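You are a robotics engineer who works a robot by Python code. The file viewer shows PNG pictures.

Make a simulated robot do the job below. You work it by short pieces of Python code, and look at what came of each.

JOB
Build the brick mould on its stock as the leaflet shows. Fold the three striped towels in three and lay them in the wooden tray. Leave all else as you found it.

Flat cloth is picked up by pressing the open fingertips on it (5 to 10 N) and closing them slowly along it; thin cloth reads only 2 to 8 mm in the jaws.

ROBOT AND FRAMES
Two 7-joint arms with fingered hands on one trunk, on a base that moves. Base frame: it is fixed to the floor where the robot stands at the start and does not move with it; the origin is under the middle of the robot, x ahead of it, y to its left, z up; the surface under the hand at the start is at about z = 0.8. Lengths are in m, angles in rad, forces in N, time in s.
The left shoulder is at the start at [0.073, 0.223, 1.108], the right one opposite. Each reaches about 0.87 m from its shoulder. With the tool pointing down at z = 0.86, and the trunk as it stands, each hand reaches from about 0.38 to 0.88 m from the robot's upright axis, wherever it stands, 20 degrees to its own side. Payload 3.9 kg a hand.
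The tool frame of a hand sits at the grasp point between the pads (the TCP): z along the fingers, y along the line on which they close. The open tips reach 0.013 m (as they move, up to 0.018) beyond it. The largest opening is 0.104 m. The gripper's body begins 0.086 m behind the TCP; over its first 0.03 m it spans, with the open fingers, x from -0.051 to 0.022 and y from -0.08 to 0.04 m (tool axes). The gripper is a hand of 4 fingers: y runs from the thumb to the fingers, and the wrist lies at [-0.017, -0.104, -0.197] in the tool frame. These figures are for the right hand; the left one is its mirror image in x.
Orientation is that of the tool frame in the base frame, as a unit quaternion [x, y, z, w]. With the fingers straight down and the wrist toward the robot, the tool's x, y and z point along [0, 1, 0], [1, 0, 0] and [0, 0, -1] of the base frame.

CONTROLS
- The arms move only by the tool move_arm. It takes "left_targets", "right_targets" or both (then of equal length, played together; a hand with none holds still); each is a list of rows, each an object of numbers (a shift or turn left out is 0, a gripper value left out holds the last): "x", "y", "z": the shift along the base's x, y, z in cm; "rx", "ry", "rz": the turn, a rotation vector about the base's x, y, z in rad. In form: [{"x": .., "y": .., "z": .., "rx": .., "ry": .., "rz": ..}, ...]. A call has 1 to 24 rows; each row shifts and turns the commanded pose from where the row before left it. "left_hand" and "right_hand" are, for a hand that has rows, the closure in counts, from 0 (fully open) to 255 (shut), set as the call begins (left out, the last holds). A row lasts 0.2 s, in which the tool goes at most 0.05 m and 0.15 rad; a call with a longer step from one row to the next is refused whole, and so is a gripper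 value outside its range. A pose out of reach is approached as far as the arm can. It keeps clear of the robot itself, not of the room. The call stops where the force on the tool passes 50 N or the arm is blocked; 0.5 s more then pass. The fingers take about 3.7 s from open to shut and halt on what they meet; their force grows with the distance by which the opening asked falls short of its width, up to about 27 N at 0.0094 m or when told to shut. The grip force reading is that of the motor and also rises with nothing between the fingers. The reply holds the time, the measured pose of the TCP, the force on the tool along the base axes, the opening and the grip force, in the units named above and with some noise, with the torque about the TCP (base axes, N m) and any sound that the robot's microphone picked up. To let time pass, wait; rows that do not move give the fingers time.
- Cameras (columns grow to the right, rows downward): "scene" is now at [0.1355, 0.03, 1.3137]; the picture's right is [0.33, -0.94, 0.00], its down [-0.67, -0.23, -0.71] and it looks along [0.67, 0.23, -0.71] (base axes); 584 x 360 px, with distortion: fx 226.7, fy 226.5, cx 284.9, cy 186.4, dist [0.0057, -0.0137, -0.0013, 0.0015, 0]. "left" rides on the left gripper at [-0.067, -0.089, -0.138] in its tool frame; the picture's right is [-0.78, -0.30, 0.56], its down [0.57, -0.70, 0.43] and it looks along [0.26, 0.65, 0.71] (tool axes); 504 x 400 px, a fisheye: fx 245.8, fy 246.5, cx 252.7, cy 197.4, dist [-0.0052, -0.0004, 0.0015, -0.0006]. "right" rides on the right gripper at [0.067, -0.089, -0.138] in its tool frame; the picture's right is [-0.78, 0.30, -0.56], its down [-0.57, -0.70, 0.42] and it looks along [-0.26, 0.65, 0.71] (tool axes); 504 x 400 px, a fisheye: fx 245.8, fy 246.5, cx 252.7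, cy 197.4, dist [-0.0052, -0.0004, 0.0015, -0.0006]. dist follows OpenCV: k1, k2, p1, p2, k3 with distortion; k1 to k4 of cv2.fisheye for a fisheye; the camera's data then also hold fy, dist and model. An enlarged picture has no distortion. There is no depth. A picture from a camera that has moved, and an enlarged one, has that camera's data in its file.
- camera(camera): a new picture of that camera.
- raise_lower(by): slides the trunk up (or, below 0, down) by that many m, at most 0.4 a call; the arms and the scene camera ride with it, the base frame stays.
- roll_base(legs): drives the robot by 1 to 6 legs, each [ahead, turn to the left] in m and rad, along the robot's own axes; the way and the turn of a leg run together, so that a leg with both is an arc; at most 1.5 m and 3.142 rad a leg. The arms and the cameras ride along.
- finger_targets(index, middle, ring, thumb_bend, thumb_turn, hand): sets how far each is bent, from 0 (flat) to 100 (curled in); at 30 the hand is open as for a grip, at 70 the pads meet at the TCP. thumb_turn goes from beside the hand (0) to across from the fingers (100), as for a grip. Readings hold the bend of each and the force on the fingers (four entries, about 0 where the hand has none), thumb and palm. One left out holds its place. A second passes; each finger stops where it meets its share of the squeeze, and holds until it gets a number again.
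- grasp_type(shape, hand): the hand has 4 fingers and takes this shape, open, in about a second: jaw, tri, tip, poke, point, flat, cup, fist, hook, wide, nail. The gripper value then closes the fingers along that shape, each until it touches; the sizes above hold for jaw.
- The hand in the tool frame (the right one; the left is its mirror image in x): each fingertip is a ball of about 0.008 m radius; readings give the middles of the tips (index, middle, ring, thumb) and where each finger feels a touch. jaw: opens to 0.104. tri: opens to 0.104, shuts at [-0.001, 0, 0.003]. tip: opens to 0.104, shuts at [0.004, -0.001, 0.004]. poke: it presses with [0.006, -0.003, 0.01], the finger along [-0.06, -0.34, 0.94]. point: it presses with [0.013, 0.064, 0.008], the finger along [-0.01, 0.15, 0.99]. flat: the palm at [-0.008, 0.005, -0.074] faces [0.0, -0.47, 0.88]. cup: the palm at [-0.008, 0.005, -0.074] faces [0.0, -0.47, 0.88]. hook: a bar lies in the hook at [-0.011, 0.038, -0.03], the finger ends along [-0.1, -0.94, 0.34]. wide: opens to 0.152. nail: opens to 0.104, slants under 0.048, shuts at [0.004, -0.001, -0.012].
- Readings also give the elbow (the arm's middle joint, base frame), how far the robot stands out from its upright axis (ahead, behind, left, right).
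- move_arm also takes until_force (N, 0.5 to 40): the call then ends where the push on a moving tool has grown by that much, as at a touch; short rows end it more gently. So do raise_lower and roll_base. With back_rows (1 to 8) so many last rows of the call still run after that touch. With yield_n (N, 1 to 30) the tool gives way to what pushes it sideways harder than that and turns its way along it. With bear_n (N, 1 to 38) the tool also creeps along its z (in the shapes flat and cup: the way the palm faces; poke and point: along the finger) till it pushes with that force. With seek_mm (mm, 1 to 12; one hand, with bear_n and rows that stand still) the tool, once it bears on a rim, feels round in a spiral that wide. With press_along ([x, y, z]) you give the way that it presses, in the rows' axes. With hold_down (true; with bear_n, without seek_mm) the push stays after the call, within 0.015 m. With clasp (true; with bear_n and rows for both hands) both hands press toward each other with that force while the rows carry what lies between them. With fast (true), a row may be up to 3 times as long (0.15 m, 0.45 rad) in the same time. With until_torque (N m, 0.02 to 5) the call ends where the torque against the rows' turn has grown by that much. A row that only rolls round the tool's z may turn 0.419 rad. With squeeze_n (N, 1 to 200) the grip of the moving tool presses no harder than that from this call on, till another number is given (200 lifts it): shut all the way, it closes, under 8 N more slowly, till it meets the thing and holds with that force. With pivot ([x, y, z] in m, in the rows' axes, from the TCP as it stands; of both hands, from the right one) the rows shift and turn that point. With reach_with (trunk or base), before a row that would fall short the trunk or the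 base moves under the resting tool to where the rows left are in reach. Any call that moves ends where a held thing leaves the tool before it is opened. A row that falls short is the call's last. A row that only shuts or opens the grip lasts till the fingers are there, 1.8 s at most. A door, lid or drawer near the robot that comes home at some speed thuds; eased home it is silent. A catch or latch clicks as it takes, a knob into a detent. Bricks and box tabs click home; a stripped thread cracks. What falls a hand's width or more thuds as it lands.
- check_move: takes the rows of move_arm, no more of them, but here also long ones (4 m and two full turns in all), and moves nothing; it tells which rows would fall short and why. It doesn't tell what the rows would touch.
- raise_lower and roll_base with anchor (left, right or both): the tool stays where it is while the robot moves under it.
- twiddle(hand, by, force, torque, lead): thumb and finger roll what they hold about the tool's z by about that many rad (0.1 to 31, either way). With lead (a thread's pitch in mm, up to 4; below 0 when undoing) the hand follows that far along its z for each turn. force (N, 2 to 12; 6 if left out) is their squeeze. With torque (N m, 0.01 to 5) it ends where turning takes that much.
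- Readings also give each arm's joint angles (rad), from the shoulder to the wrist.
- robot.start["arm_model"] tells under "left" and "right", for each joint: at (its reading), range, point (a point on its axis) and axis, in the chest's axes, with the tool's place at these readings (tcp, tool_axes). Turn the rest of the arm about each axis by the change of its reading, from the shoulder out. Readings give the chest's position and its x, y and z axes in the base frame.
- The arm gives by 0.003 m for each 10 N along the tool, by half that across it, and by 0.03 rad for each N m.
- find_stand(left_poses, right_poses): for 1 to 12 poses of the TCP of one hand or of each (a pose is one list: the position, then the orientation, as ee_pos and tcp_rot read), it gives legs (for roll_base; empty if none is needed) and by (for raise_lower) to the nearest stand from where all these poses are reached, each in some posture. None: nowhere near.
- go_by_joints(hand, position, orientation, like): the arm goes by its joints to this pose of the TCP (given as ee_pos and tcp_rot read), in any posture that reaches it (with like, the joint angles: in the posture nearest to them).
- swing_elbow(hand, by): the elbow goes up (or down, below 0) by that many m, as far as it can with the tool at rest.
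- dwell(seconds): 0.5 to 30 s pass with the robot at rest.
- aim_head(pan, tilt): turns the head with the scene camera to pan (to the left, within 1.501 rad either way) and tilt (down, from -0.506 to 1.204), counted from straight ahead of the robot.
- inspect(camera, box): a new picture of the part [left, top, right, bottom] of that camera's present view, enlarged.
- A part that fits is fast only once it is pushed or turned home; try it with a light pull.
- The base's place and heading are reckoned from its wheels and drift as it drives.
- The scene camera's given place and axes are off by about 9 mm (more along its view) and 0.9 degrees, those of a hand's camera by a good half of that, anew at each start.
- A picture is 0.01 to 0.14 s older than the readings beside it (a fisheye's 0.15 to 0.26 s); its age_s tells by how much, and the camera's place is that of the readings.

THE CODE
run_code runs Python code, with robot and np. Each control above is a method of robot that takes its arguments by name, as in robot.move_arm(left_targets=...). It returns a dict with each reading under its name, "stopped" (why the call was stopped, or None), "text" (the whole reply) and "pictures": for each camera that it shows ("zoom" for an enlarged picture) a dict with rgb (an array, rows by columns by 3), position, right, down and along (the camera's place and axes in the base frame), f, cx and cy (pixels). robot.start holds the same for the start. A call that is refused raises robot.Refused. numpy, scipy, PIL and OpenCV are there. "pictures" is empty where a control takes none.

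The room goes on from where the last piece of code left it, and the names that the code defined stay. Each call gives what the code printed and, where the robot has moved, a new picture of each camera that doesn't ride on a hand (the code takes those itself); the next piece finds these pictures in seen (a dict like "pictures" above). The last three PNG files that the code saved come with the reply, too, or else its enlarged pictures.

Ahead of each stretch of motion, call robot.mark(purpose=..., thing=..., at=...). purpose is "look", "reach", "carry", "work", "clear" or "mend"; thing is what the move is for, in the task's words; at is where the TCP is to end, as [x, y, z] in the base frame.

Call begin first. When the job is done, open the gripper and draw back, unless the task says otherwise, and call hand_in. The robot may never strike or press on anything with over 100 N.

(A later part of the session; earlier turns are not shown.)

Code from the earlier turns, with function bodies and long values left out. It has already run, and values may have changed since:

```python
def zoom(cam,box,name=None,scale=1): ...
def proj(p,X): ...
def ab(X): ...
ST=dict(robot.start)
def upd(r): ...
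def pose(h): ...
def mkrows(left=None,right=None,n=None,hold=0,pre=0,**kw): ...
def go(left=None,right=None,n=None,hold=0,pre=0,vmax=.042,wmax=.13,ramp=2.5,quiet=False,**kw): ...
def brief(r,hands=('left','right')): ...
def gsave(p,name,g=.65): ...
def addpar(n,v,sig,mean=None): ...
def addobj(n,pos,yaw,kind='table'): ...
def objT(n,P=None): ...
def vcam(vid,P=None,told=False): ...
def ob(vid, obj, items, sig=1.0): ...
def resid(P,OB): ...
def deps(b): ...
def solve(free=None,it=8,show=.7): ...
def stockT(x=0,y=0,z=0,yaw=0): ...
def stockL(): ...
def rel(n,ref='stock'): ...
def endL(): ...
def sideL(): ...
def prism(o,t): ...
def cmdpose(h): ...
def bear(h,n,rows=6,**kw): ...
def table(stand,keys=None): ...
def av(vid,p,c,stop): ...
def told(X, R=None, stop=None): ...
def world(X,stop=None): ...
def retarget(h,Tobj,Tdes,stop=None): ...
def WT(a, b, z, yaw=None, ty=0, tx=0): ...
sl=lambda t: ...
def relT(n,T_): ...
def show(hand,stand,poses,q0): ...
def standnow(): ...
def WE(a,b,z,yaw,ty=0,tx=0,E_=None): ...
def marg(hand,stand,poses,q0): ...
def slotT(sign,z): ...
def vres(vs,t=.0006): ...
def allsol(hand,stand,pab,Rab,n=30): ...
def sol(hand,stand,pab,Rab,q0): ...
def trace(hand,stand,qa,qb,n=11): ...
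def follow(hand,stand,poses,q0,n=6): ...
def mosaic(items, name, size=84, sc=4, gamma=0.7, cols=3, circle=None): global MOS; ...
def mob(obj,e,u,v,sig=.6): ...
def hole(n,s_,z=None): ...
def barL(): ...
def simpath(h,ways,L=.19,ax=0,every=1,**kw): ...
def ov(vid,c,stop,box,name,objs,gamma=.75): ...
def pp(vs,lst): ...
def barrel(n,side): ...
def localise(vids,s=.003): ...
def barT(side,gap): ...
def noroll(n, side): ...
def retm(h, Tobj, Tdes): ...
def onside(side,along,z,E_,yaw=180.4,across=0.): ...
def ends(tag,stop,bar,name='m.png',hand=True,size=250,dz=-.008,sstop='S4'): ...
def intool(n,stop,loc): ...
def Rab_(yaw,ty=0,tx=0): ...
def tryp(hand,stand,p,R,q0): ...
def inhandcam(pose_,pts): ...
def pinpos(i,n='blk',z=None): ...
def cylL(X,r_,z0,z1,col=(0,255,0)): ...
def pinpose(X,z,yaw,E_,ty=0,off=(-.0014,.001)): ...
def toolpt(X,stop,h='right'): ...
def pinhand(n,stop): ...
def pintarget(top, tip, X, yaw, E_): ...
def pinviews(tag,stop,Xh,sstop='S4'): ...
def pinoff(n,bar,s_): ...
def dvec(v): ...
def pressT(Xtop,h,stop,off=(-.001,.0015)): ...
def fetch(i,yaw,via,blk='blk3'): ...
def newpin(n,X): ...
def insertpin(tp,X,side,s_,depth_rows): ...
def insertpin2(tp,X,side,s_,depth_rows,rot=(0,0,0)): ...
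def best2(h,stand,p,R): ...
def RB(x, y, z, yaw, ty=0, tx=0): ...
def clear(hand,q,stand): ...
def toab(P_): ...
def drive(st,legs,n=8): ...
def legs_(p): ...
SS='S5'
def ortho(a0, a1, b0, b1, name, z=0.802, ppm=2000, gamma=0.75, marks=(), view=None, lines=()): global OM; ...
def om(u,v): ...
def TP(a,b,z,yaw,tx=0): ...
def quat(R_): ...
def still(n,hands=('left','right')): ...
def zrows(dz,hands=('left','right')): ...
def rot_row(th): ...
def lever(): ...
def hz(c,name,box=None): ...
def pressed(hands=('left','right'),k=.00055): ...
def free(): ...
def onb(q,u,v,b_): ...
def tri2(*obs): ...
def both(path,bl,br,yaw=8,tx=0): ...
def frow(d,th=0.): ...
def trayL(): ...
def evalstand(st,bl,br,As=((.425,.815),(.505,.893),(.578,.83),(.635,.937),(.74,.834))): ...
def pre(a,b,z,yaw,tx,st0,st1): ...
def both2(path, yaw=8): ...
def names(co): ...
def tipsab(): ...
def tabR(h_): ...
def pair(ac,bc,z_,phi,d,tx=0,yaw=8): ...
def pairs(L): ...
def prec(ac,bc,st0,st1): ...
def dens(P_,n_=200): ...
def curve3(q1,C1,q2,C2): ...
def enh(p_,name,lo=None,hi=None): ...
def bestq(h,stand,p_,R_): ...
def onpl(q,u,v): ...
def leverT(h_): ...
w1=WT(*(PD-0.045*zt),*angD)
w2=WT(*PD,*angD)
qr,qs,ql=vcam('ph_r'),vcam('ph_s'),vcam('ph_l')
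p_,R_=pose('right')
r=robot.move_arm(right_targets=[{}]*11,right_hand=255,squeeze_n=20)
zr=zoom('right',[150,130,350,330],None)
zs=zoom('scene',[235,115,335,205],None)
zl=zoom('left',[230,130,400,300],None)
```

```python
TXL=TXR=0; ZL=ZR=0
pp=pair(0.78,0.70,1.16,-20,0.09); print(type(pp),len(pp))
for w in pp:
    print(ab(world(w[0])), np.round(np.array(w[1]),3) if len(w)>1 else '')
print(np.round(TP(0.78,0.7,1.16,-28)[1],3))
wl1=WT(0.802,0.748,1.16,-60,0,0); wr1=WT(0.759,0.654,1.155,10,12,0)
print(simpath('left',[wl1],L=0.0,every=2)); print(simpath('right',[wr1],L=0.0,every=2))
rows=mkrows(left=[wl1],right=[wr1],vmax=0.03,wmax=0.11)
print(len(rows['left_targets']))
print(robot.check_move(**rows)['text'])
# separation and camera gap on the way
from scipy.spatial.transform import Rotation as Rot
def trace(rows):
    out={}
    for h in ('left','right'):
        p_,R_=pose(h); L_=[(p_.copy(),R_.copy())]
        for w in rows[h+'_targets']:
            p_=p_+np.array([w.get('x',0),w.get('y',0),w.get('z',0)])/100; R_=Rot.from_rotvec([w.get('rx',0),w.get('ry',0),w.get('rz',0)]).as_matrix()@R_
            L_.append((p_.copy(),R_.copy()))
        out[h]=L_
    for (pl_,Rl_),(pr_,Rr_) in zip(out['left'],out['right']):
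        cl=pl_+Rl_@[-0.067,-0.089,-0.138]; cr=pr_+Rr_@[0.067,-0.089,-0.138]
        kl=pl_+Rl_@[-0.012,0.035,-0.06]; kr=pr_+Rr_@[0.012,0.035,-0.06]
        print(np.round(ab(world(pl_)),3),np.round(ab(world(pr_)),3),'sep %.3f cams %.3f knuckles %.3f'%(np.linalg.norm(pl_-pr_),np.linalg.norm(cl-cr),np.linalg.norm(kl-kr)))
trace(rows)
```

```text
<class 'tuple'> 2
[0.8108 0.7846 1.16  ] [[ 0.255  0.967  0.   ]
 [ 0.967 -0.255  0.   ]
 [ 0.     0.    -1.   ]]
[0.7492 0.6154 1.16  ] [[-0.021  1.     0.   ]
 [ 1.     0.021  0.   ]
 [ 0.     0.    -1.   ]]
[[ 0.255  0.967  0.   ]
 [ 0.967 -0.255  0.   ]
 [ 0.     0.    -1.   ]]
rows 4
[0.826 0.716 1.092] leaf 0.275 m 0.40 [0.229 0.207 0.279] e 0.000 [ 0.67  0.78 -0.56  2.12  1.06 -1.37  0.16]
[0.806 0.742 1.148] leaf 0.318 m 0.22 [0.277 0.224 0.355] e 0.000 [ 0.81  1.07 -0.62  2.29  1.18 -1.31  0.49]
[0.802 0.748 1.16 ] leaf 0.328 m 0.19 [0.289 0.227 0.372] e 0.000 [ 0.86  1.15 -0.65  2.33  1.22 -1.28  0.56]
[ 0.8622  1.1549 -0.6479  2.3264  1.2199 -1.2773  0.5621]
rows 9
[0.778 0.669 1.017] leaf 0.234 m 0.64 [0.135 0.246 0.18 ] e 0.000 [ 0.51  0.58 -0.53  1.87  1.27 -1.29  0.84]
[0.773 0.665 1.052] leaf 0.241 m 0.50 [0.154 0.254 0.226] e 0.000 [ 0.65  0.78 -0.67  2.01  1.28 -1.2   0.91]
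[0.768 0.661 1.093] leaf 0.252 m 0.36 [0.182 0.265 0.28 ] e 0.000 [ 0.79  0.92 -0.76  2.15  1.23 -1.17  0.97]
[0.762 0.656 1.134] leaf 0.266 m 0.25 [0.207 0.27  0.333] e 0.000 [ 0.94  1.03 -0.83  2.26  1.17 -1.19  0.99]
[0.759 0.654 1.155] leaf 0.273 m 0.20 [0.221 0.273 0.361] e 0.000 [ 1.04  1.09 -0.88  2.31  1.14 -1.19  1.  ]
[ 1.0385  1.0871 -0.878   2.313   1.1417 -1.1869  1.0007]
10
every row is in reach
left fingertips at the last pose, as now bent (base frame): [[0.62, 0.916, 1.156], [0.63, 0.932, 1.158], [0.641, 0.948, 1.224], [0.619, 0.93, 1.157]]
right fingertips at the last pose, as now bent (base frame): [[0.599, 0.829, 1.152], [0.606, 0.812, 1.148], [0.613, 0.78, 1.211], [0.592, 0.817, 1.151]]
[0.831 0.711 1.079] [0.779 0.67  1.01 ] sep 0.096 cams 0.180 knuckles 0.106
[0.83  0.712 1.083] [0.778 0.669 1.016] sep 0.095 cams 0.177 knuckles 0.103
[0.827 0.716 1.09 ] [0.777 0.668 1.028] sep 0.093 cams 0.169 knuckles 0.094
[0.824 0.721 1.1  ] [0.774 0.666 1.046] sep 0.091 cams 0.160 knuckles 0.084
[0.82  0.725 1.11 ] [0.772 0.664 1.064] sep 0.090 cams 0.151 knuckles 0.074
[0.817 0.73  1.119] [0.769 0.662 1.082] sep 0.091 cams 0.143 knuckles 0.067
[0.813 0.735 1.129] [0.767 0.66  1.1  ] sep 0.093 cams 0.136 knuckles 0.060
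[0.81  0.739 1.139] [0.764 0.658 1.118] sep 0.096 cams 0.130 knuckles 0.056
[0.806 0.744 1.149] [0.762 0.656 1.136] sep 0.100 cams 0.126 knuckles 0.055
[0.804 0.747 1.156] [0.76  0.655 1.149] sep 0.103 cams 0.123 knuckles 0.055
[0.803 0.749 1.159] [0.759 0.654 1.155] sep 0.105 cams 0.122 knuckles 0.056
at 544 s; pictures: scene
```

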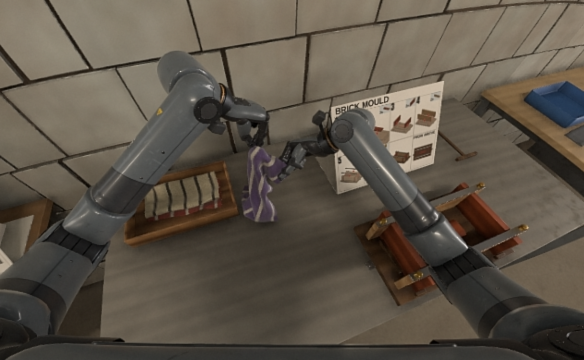

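```python
wl1=WT(0.984,0.711,1.19,-50,0,0); wr1=WT(0.956,0.608,1.187,16,10,0)
BC=0.65; HS=0.096
seq=[(1.005,1.19),(0.98,1.165),(0.90,1.10),(0.80,1.0),(0.715,0.915),(0.725,0.893),(0.77,0.872),(0.80,0.832),(0.83,0.835),(0.79,0.847),(0.739,0.816),(0.75,1.0),(0.80,1.12)]
pw=both(seq,BC+HS,BC-HS)
print(pw.keys())
print('LEFT'); simpath('left',[wl1]+pw['left'],L=0.0,every=4)
print('RIGHT'); simpath('right',[wr1]+pw['right'],L=0.0,every=4)
rows=mkrows(left=[wl1],right=[wr1],vmax=0.03,wmax=0.11)
trace(rows)
print(ST['trunk travel left (down, up)'])
```

```text
dict_keys(['left', 'right'])
LEFT
rows 36
[0.841 0.709 1.088] leaf 0.263 m 0.47 [0.217 0.192 0.28 ] e 0.000 [ 0.69  0.76 -0.57  2.05  1.07 -1.36  0.11]
[0.965 0.706 1.18 ] leaf 0.271 m 0.78 [0.245 0.063 0.392] e 0.000 [ 1.19  0.91 -0.84  1.64  1.29 -1.22  0.28]
[1.    0.735 1.19 ] leaf 0.308 m 0.78 [0.298 0.028 0.402] e 0.000 [ 1.36  1.01 -1.1   1.66  1.15 -1.23  0.86]
[0.961 0.746 1.148] leaf 0.297 m 0.65 [0.29  0.073 0.361] e 0.000 [ 1.44  1.07 -1.33  1.86  1.03 -1.31  1.39]
[0.837 0.746 1.038] leaf 0.292 m 0.29 [0.265 0.197 0.25 ] e 0.000 [ 1.2   1.08 -1.43  2.22  0.68 -1.41  1.74]
[0.717 0.746 0.924] leaf 0.306 m 0.25 [0.277 0.317 0.137] e 0.000 [ 0.71  0.83 -1.44  2.27  0.15 -1.62  1.82]
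[0.83  0.746 0.835] leaf 0.286 m 0.74 [0.242 0.204 0.048] e 0.000 [ 0.49  0.67 -1.16  1.77  0.06 -1.26  1.51]
[0.742 0.746 0.88 ] leaf 0.292 m 0.47 [0.265 0.292 0.092] e 0.000 [ 0.2   0.53 -1.02  2.04 -0.19 -1.5   1.34]
[0.761 0.746 1.045] leaf 0.315 m 0.12 [0.285 0.272 0.142] e 0.000 [ 0.2   0.06 -0.66  2.2  -0.35 -1.88  0.75]
[0.8   0.746 1.12 ] leaf 0.317 m 0.02 [0.287 0.232 0.17 ] e 0.005 [ 0.41 -0.16 -0.43  2.11 -0.43 -1.99  0.5 ]
RIGHT
rows 35
[0.785 0.669 1.022] leaf 0.232 m 0.67 [0.133 0.239 0.185] e 0.000 [ 0.54  0.57 -0.53  1.85  1.29 -1.3   0.84]
[0.87  0.643 1.142] leaf 0.206 m 0.78 [0.154 0.16  0.329] e 0.000 [ 1.1   0.75 -0.8   1.68  1.44 -1.22  0.72]
[0.983 0.585 1.189] leaf 0.181 m 0.86 [0.174 0.048 0.399] e 0.000 [ 1.44  0.61 -1.01  1.2   1.35 -1.14  0.35]
[0.916 0.554 1.113] leaf 0.105 m 0.85 [0.093 0.118 0.326] e 0.000 [ 1.25  0.87 -1.12  1.67  1.11 -1.06  0.64]
[0.799 0.554 0.999] leaf 0.122 m 0.44 [0.075 0.235 0.211] e 0.000 [ 0.89  1.09 -1.16  2.07  0.75 -0.95  0.87]
[0.74  0.554 0.885] leaf 0.118 m 0.47 [0.071 0.294 0.097] e 0.000 [ 0.54  1.04 -1.16  2.04  0.39 -0.83  0.91]
[0.784 0.554 0.846] leaf 0.094 m 0.72 [0.052 0.25  0.058] e 0.000 [ 0.54  0.84 -1.12  1.8   0.41 -0.79  0.79]
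[0.744 0.554 0.925] leaf 0.129 m 0.40 [0.082 0.29  0.138] e 0.000 [ 0.49  1.02 -0.99  2.12  0.49 -0.96  0.8 ]
[0.779 0.554 1.083] leaf 0.168 m 0.30 [0.122 0.255 0.295] e 0.000 [ 0.82  1.11 -0.86  2.22  0.91 -1.18  0.78]
[0.8   0.554 1.12 ] leaf 0.169 m 0.36 [0.126 0.234 0.332] e 0.000 [ 0.98  1.13 -0.9   2.16  1.03 -1.19  0.77]
[0.831 0.711 1.079] [0.779 0.67  1.01 ] sep 0.096 cams 0.180 knuckles 0.106
[0.836 0.711 1.083] [0.785 0.668 1.016] sep 0.095 cams 0.177 knuckles 0.103
[0.848 0.711 1.092] [0.799 0.663 1.03 ] sep 0.093 cams 0.170 knuckles 0.095
[0.865 0.711 1.104] [0.819 0.656 1.05 ] sep 0.090 cams 0.161 knuckles 0.086
[0.882 0.711 1.116] [0.838 0.649 1.069] sep 0.090 cams 0.152 knuckles 0.077
[0.899 0.711 1.128] [0.858 0.642 1.089] sep 0.090 cams 0.144 knuckles 0.070
[0.916 0.712 1.141] [0.877 0.636 1.108] sep 0.091 cams 0.136 knuckles 0.064
[0.933 0.712 1.153] [0.897 0.629 1.128] sep 0.094 cams 0.129 knuckles 0.060
[0.95  0.712 1.165] [0.916 0.622 1.147] sep 0.098 cams 0.123 knuckles 0.058
[0.967 0.712 1.177] [0.936 0.615 1.167] sep 0.102 cams 0.118 knuckles 0.057
[0.979 0.712 1.186] [0.95  0.61  1.181] sep 0.106 cams 0.115 knuckles 0.058
[0.985 0.712 1.189] [0.956 0.608 1.187] sep 0.108 cams 0.114 knuckles 0.059
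[-0.743, 0.197]
at 544 s; pictures: none, as the robot has not moved
```

```python
robot.mark(purpose='carry',thing='purple striped towel',at=[float(v) for v in (wl1[0]+wr1[0])/2])
r=go(left=[wl1],right=[wr1],vmax=0.03,wmax=0.11)
tipsab()
zr=zoom('right',[110,110,350,350],None); zs=zoom('scene',[200,60,380,240],None); zl=zoom('left',[150,110,390,350],None)
av('pj_r',zr,'right','R50'); av('pj_s',zs,'scene',SS); av('pj_l',zl,'left','L50')
gsave(zr,'pj_r.png'); gsave(zs,'pj_s.png'); gsave(zl,'pj_l.png')
```

```text
t 546.3 stopped: None
  left pos [0.8083, 0.9291, 1.1897] F [-0.3, -0.1, -0.3] M [0.0, -0.04, 0.0] open 0.0 grip 21.6 ff [0.0, 0.0, 0.0, 0.1, 0.0, 0.0]
  right pos [0.8034, 0.8208, 1.1865] F [-0.9, 1.3, -2.2] M [-0.03, -0.21, -0.18] open 0.0 grip 20.4 ff [0.0, 0.1, 0.1, 0.0, 0.0, 0.0]
left [[0.9835, 0.7041, 1.1855], [0.9926, 0.7203, 1.1887], [1.0048, 0.7349, 1.2534], [0.9823, 0.7186, 1.187]]
right [[0.9545, 0.6151, 1.1844], [0.958, 0.5975, 1.1812], [0.9624, 0.568, 1.2448], [0.9469, 0.6056, 1.1831]]
at 547 s; pictures: scene, pj_r.png, pj_s.png, pj_l.png
```

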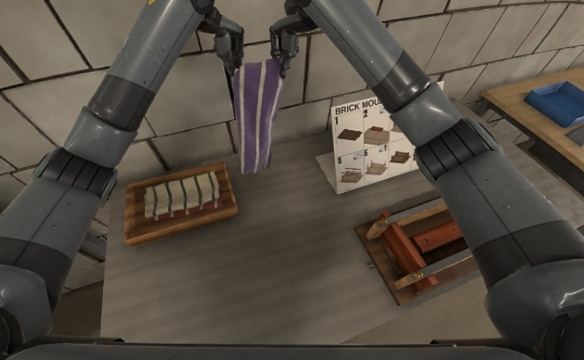

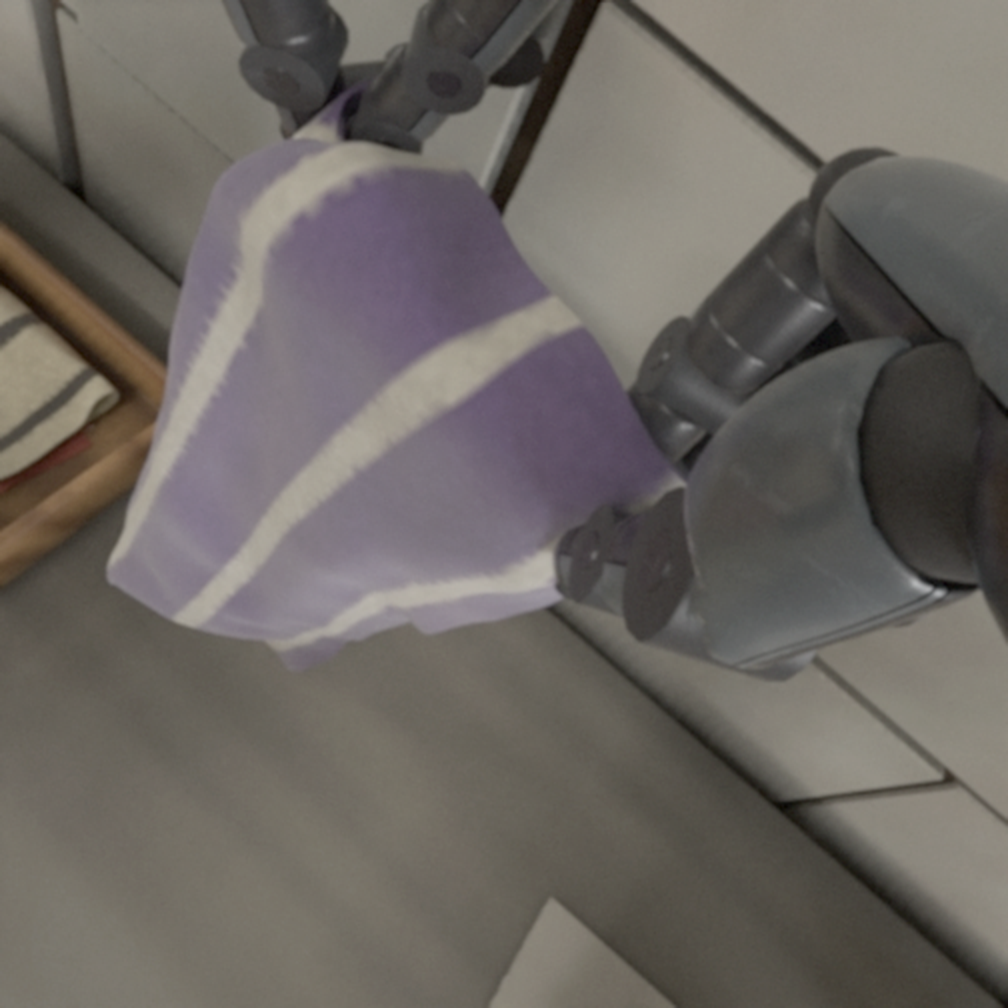

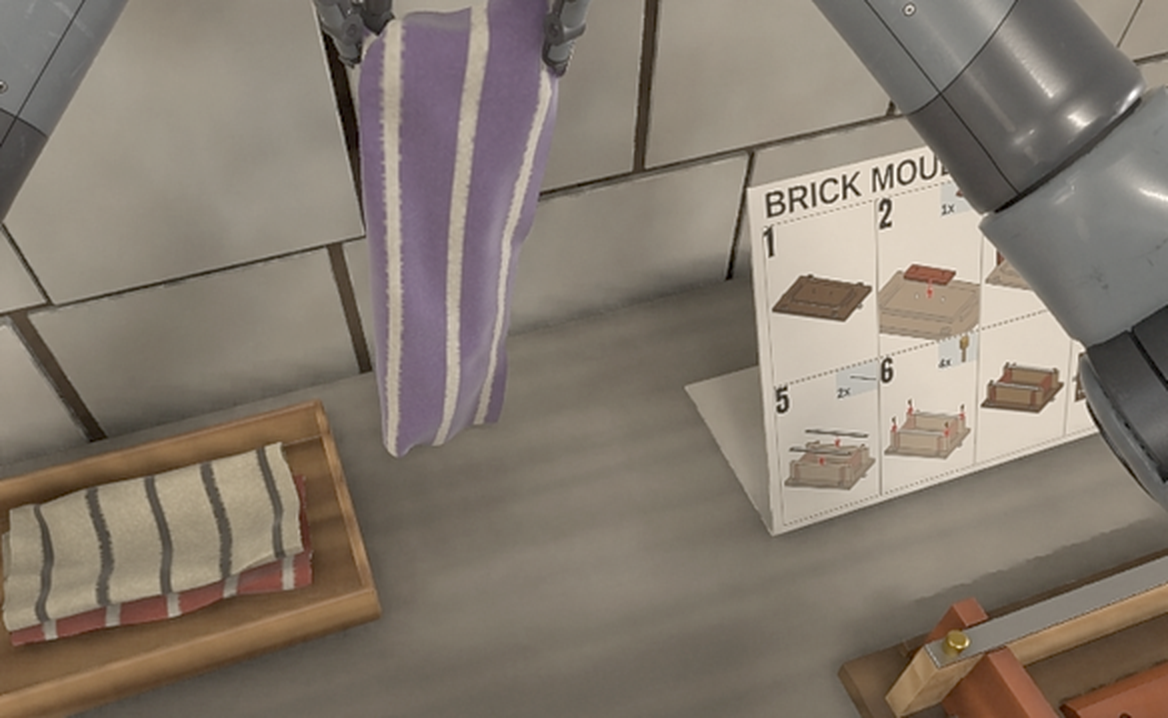

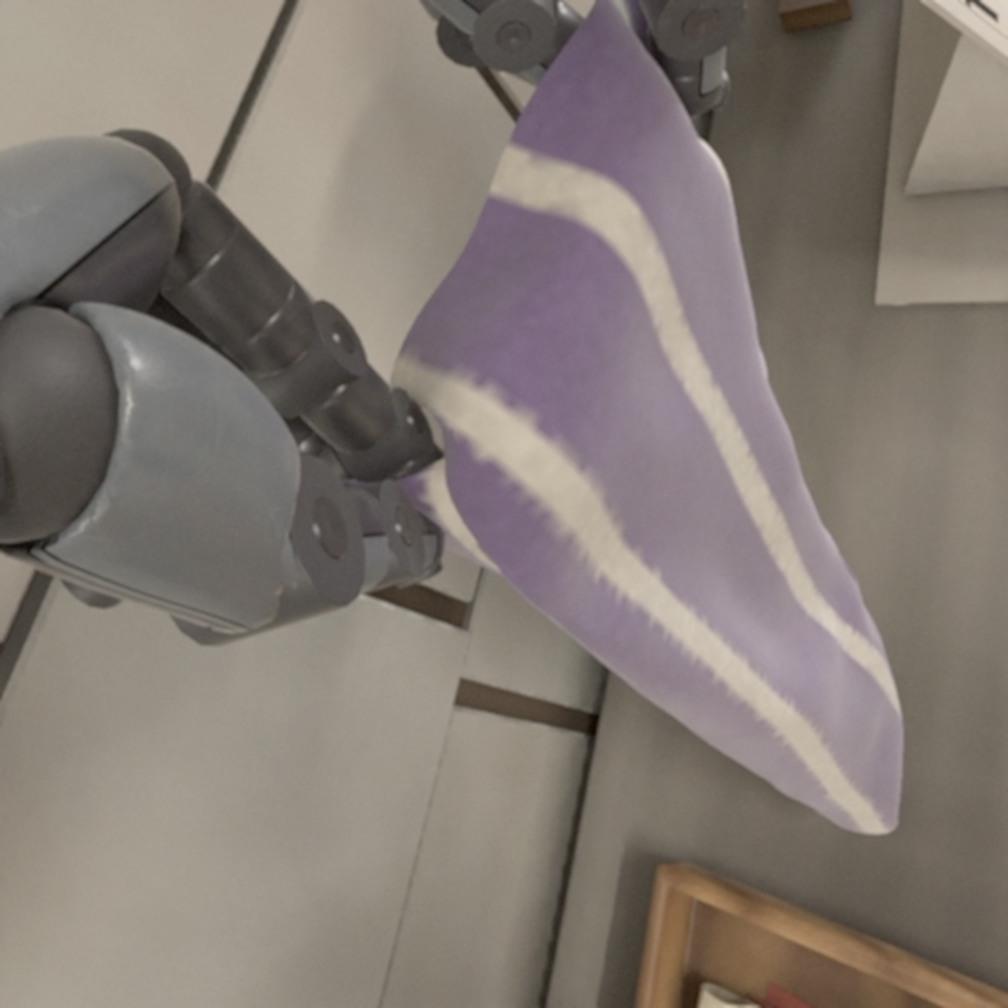

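```python
zr=zoom('right',[150,110,250,210],None); zs=zoom('scene',[205,25,305,105],None); zl=zoom('left',[215,180,305,270],None)
av('pk_r',zr,'right','R50'); av('pk_s',zs,'scene',SS); av('pk_l',zl,'left','L50')
gsave(zr,'pk_r.png'); gsave(zs,'pk_s.png'); gsave(zl,'pk_l.png')
qr,qs,ql=vcam('pj_r'),vcam('pj_s'),vcam('pj_l')
print('s3 hem',tri2((qr,465,172),(ql,400,365)),tri2((qr,465,172),(qs,393,20)))
print('s4 hem',tri2((qr,568,312),(ql,502,168)))
print('s3 bottom',tri2((qr,112,568),(qs,391,448)),'s4 bottom',tri2((qr,185,622),(qs,440,443)),'s5 bottom',tri2((qr,275,645),(qs,478,422)),'corner',tri2((qr,295,670),(qs,499,420)))
```

```text
s3 hem (array([0.9884, 0.684 , 1.2007]), np.float64(0.0014)) (array([1.0025, 0.6911, 1.1894]), np.float64(0.0018))
s4 hem (array([0.9685, 0.6424, 1.2112]), np.float64(0.0014))
s3 bottom (array([0.933 , 0.7591, 0.8681]), np.float64(0.0023)) s4 bottom (array([0.9395, 0.7163, 0.8505]), np.float64(0.0017)) s5 bottom (array([0.9621, 0.6754, 0.8385]), np.float64(0.0018)) corner (array([0.9595, 0.657 , 0.8374]), np.float64(0.0008))
at 549 s; pictures: pk_r.png, pk_s.png, pk_l.png
```

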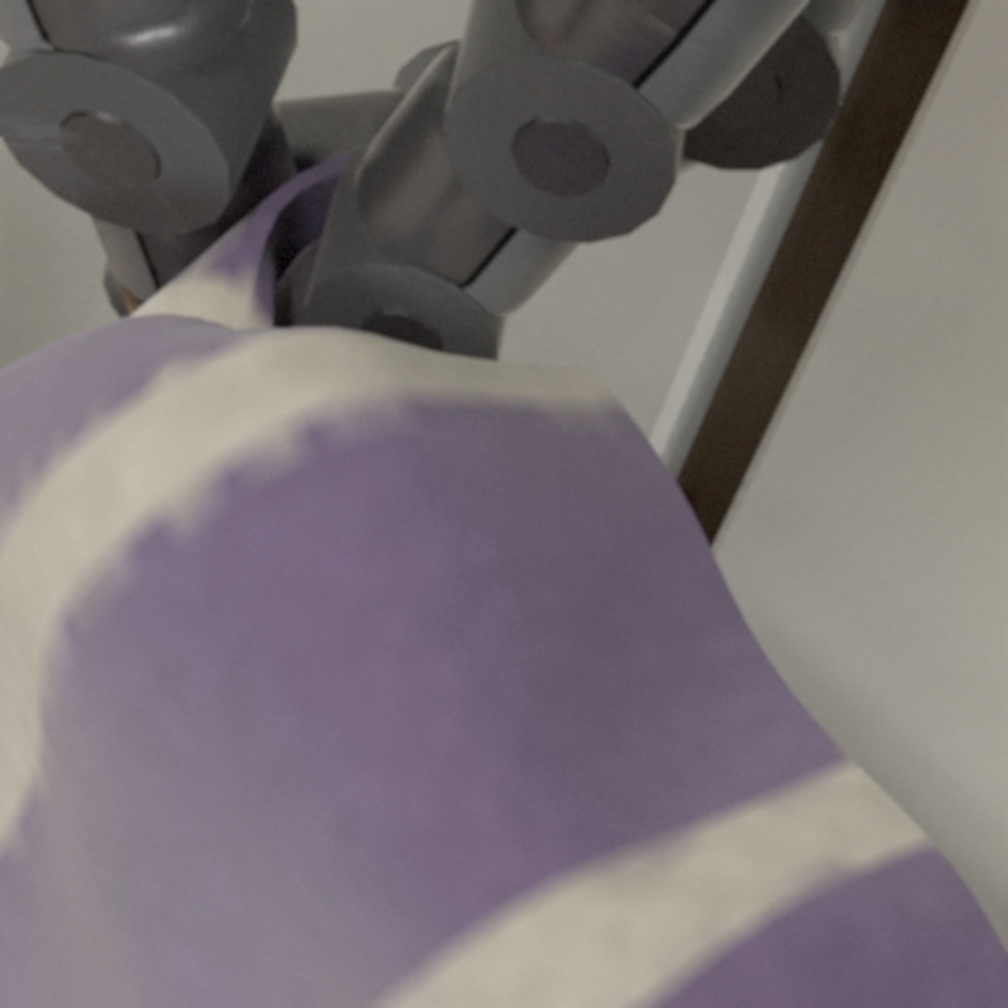

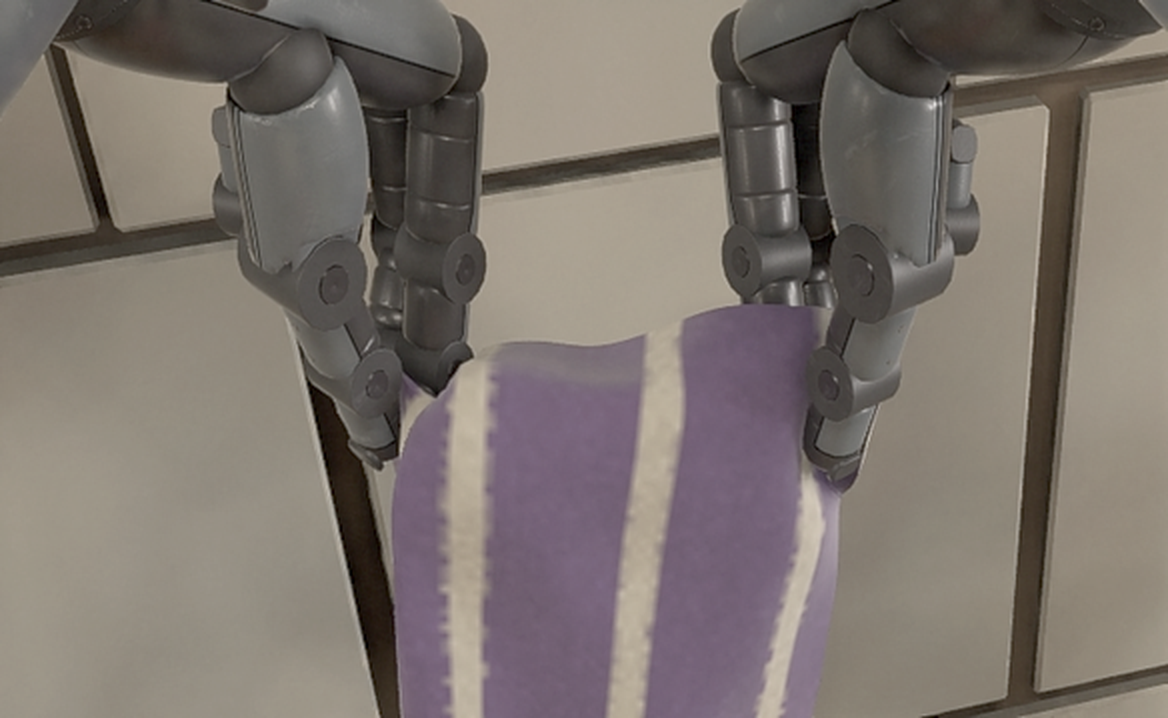

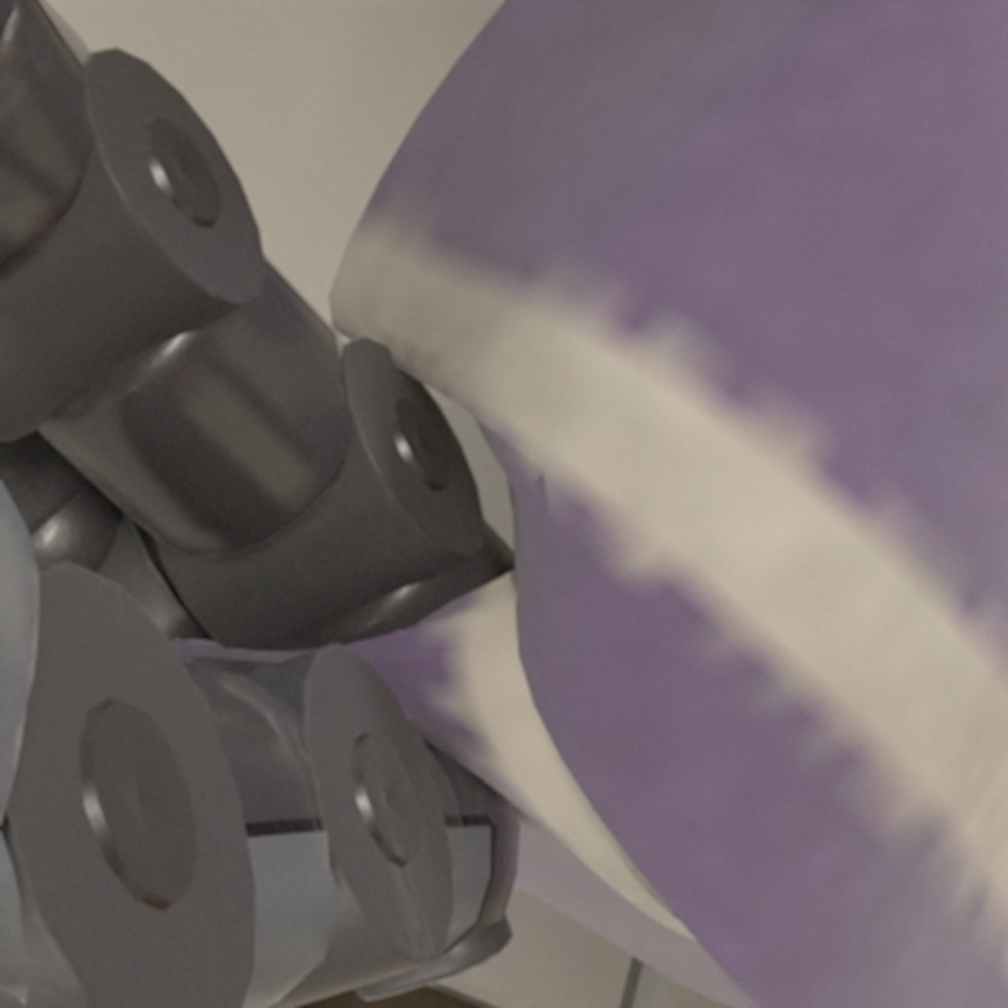

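```python
wl2=WT(0.985,0.728,1.19,-25,0,0); wr2=WT(0.968,0.584,1.189,11,4,0)
robot.mark(purpose='work',thing='purple striped towel, spread the hem',at=[float(v) for v in wl2[0]])
r=go(left=[wl2],right=[wr2],n=8,until_force=4)
tipsab()
zr=zoom('right',[90,80,350,340],None); zs=zoom('scene',[170,20,350,200],None); zl=zoom('left',[150,80,410,340],None)
av('pl_r',zr,'right','R50'); av('pl_s',zs,'scene',SS); av('pl_l',zl,'left','L50')
gsave(zr,'pl_r.png'); gsave(zs,'pl_s.png'); gsave(zl,'pl_l.png')
```

```text
t 551.2 stopped: None
  left pos [0.8046, 0.9466, 1.1891] F [0.1, 0.0, 0.1] M [0.03, 0.04, -0.02] open 0.0 grip 22.0 ff [0.0, 0.1, 0.0, 0.1, 0.1, 0.0]
  right pos [0.8201, 0.8012, 1.1882] F [0.1, -0.1, 0.3] M [0.0, 0.04, 0.01] open 0.0 grip 20.0 ff [0.0, 0.0, 0.1, 0.0, 0.0, 0.1]
left [[0.9857, 0.7216, 1.1839], [0.9888, 0.7405, 1.1881], [0.9935, 0.7591, 1.2528], [0.9816, 0.7345, 1.1858]]
right [[0.9669, 0.5927, 1.1854], [0.9691, 0.574, 1.184], [0.97, 0.5506, 1.2502], [0.9586, 0.5831, 1.1848]]
at 551 s; pictures: scene, pl_r.png, pl_s.png, pl_l.png
```

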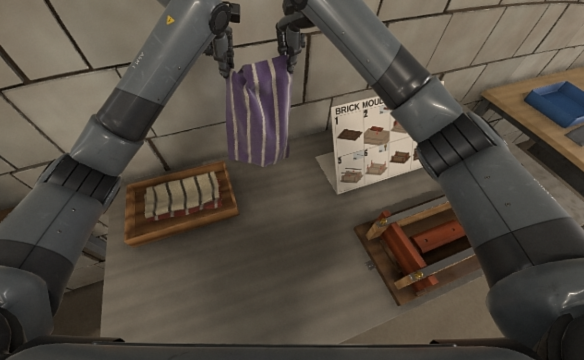

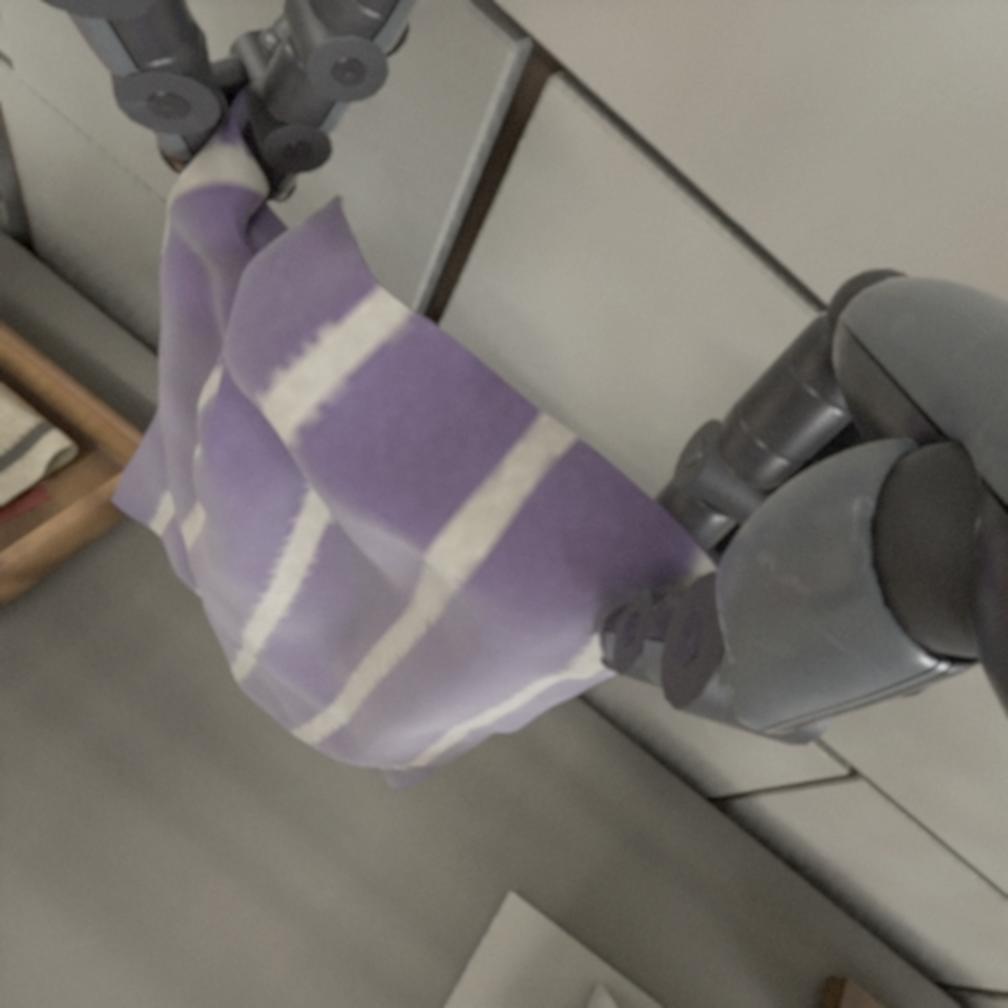

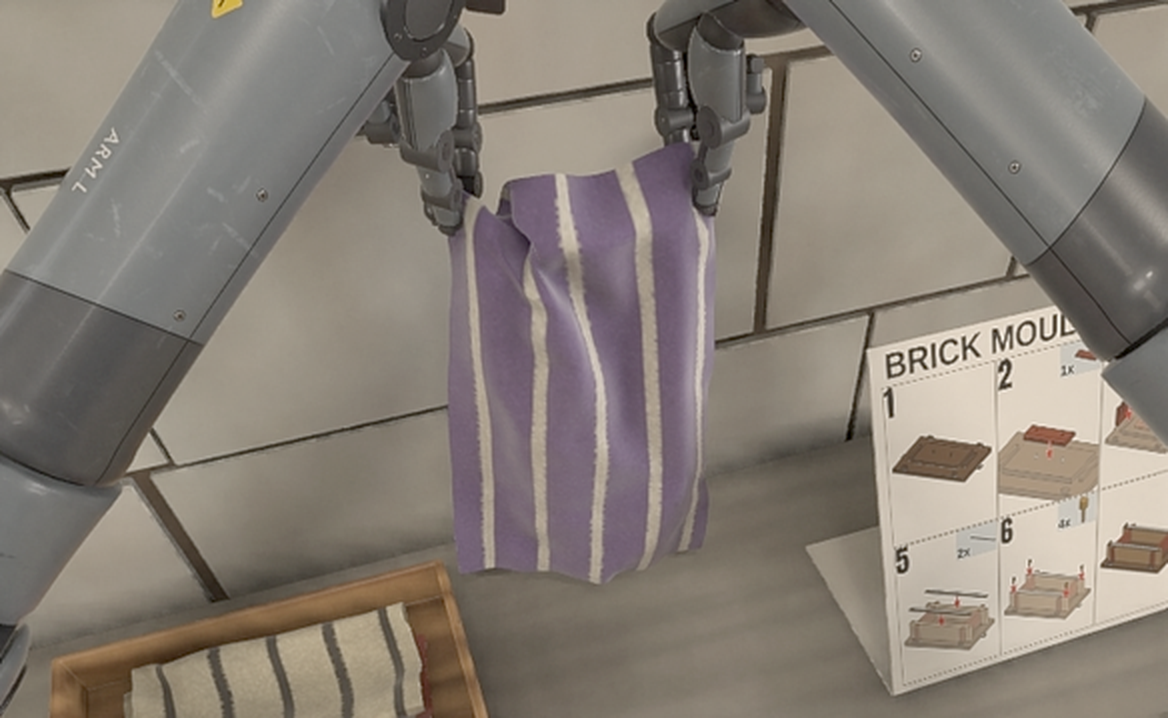

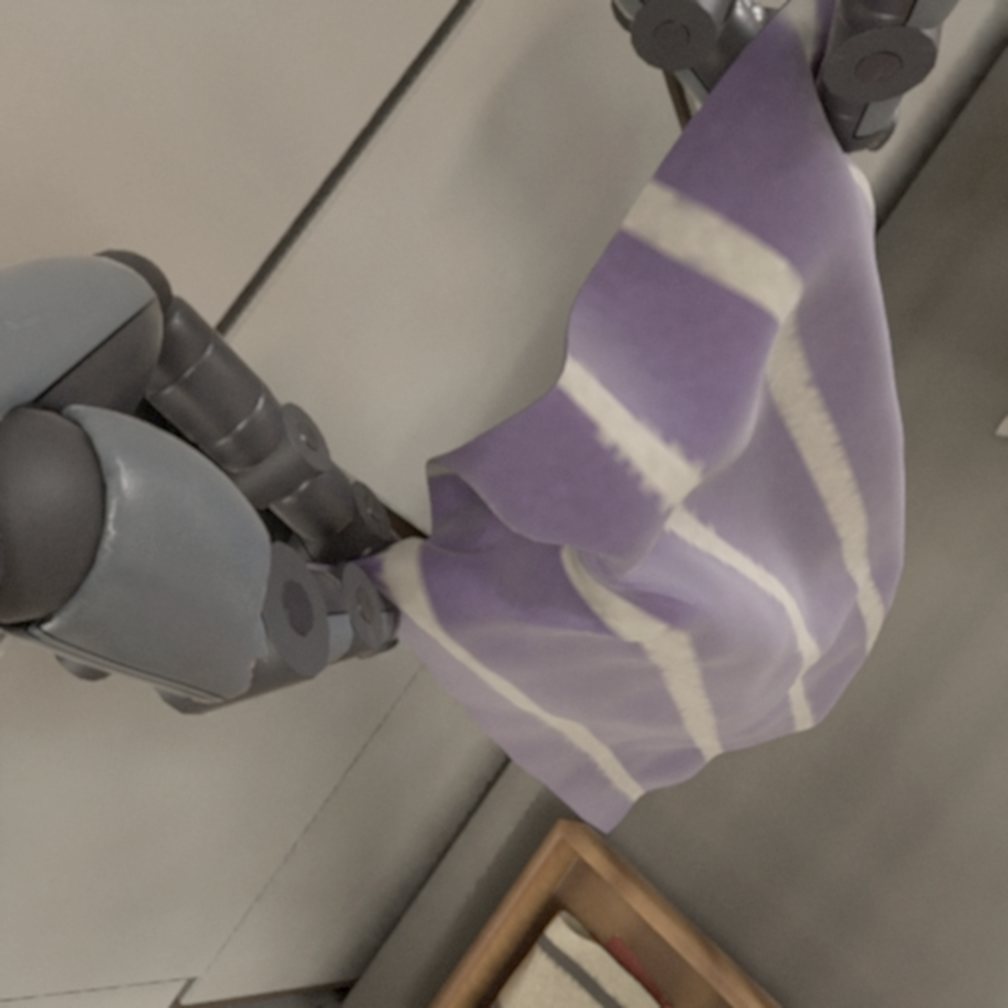

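```python
BC=0.652; HS=0.099
pw=both([(1.0,1.19)],BC+HS,BC-HS)
robot.mark(purpose='work',thing='purple striped towel, spread the hem',at=[float(v) for v in pw['left'][0][0]])
r=go(n=8,until_force=4,**pw)
tipsab()
zr=zoom('right',[70,40,370,340],None); zs=zoom('scene',[170,20,350,200],None); zl=zoom('left',[130,40,430,340],None)
av('pm_r',zr,'right','R50'); av('pm_s',zs,'scene',SS); av('pm_l',zl,'left','L50')
gsave(zr,'pm_r.png'); gsave(zs,'pm_s.png'); gsave(zl,'pm_l.png')
```

```text
t 553.9 stopped: None
  left pos [0.8142, 0.9716, 1.1891] F [0.1, -0.1, -0.2] M [0.01, 0.01, -0.01] open 0.0 grip 21.6 ff [0.1, 0.0, 0.1, 0.1, 0.0, 0.0]
  right pos [0.8584, 0.7774, 1.1892] F [0.3, -0.2, -0.1] M [0.04, 0.04, 0.01] open 0.0 grip 19.8 ff [0.0, 0.0, 0.0, 0.1, 0.1, 0.1]
left [[1.0051, 0.7437, 1.1849], [1.0, 0.7625, 1.1874], [0.9999, 0.7825, 1.2527], [0.9953, 0.7533, 1.1865]]
right [[0.9992, 0.5605, 1.1858], [1.0004, 0.5417, 1.1858], [0.9993, 0.523, 1.2534], [0.9904, 0.5514, 1.1858]]
at 554 s; pictures: scene, pm_r.png, pm_s.png, pm_l.png
```

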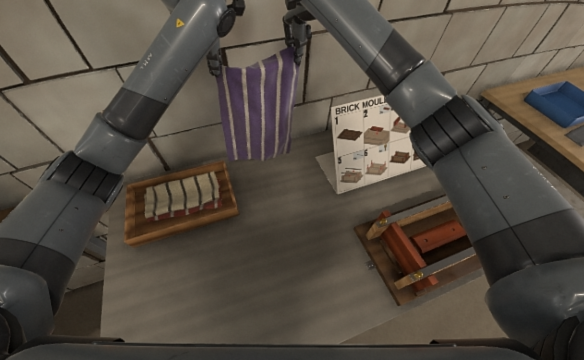

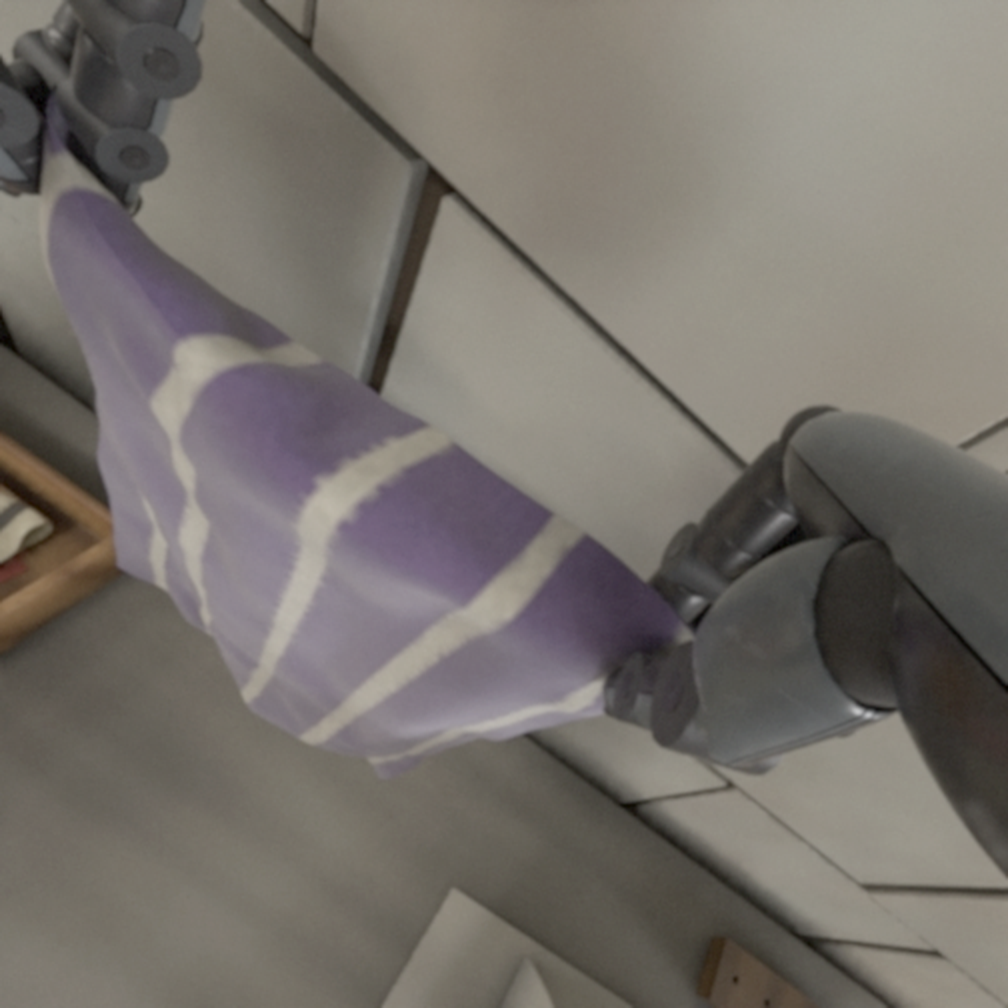

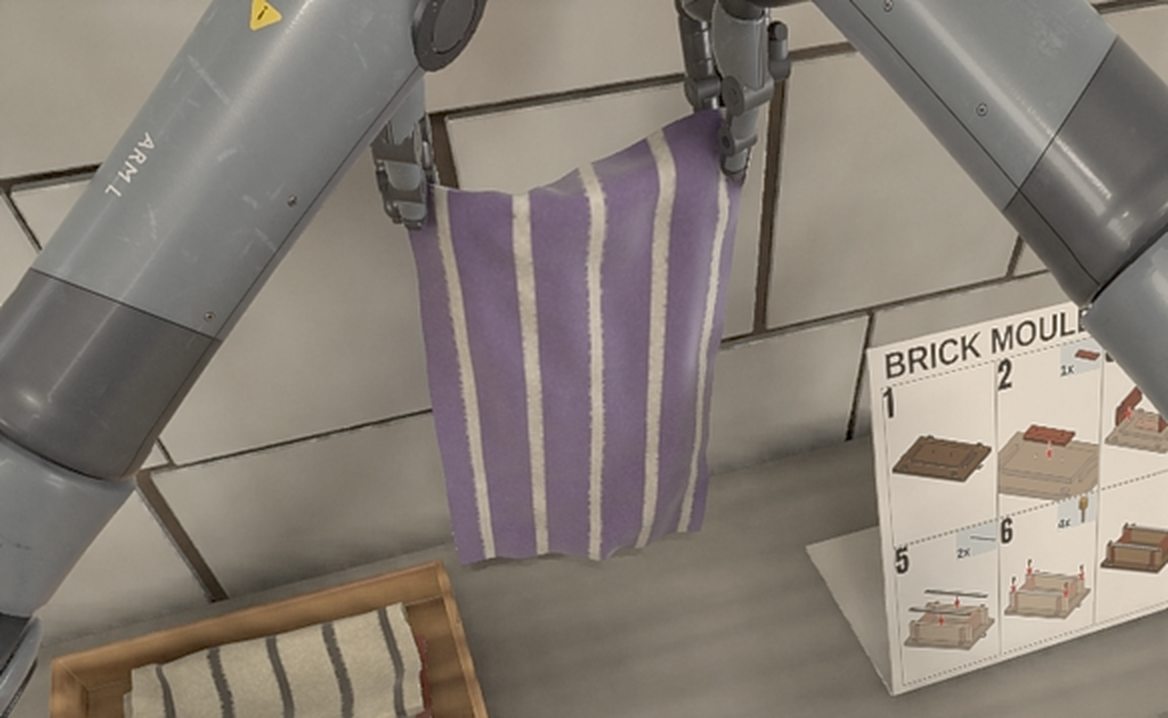

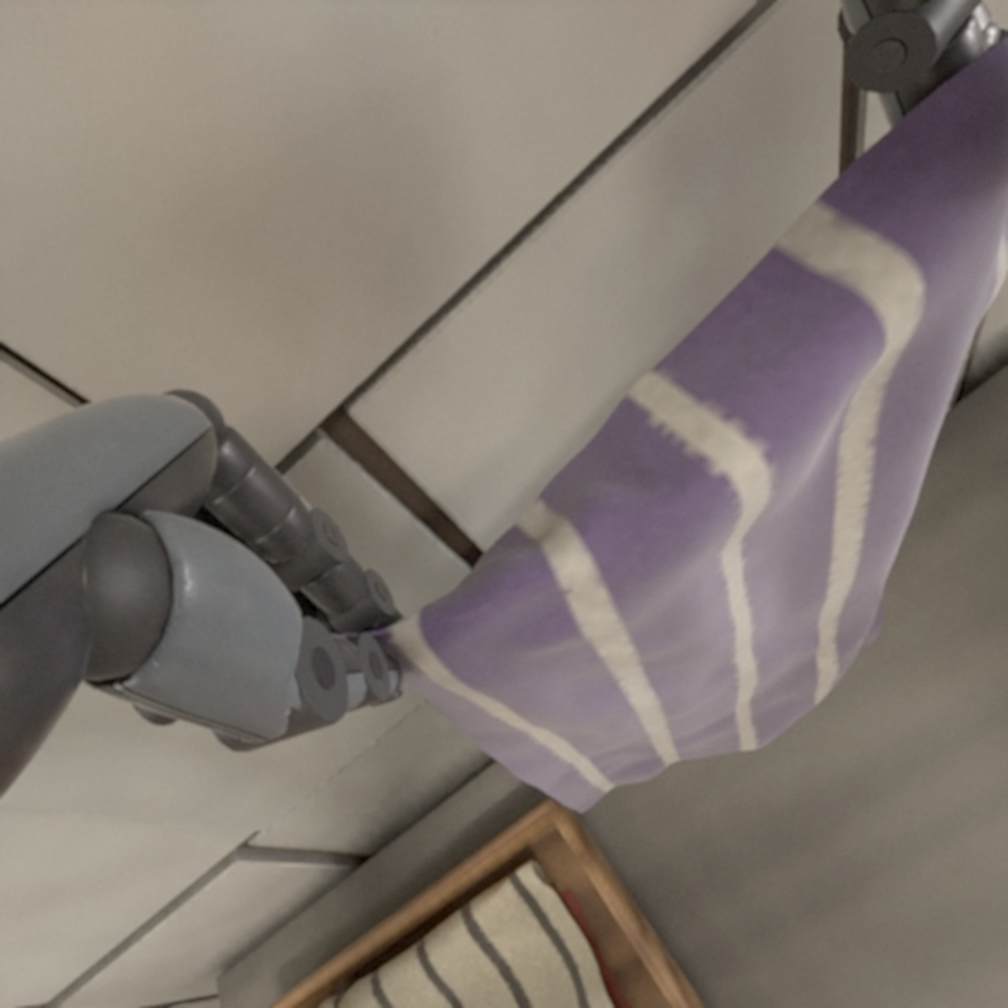

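```python
qr,qs,ql=vcam('pm_r'),vcam('pm_s'),vcam('pm_l')
print('bottom')
print('cornerL',tri2((qs,461,564),(ql,586,812),(qr,118,568)))
print('s1',tri2((qs,488,558),(ql,605,790),(qr,162,585)))
print('s2',tri2((qs,542,554),(ql,670,765),(qr,208,630)))
print('s3',tri2((qs,594,559),(ql,748,750),(qr,247,700)))
print('s4',tri2((qs,643,547),(ql,824,700),(qr,310,743)))
print('s5',tri2((qs,683,531),(qr,372,760)))
print('cornerR',tri2((qs,703,529),(qr,383,779)))
print('top hem')
print('s2',tri2((ql,530,510),(qr,308,352)),'s3',tri2((ql,640,382),(qr,440,436)),'s4',tri2((ql,798,222),(qr,570,524)))
```

```text
bottom
cornerL (array([1.0016, 0.79  , 0.8639]), np.float64(0.0039))
s1 (array([1.0086, 0.7676, 0.8565]), np.float64(0.0017))
s2 (array([0.9995, 0.7209, 0.8566]), np.float64(0.0043))
s3 (array([0.9818, 0.6731, 0.8495]), np.float64(0.0032))
s4 (array([0.9814, 0.6205, 0.8505]), np.float64(0.0074))
s5 (array([1.0022, 0.5789, 0.8345]), np.float64(0.0019))
cornerR (array([0.995 , 0.5622, 0.8387]), np.float64(0.0005))
top hem
s2 (array([1.0116, 0.6874, 1.1789]), np.float64(0.0011)) s3 (array([1.0111, 0.6422, 1.1915]), np.float64(0.0007)) s4 (array([1.0046, 0.5978, 1.2077]), np.float64(0.0013))
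at 554 s; pictures: none, as the robot has not moved
```

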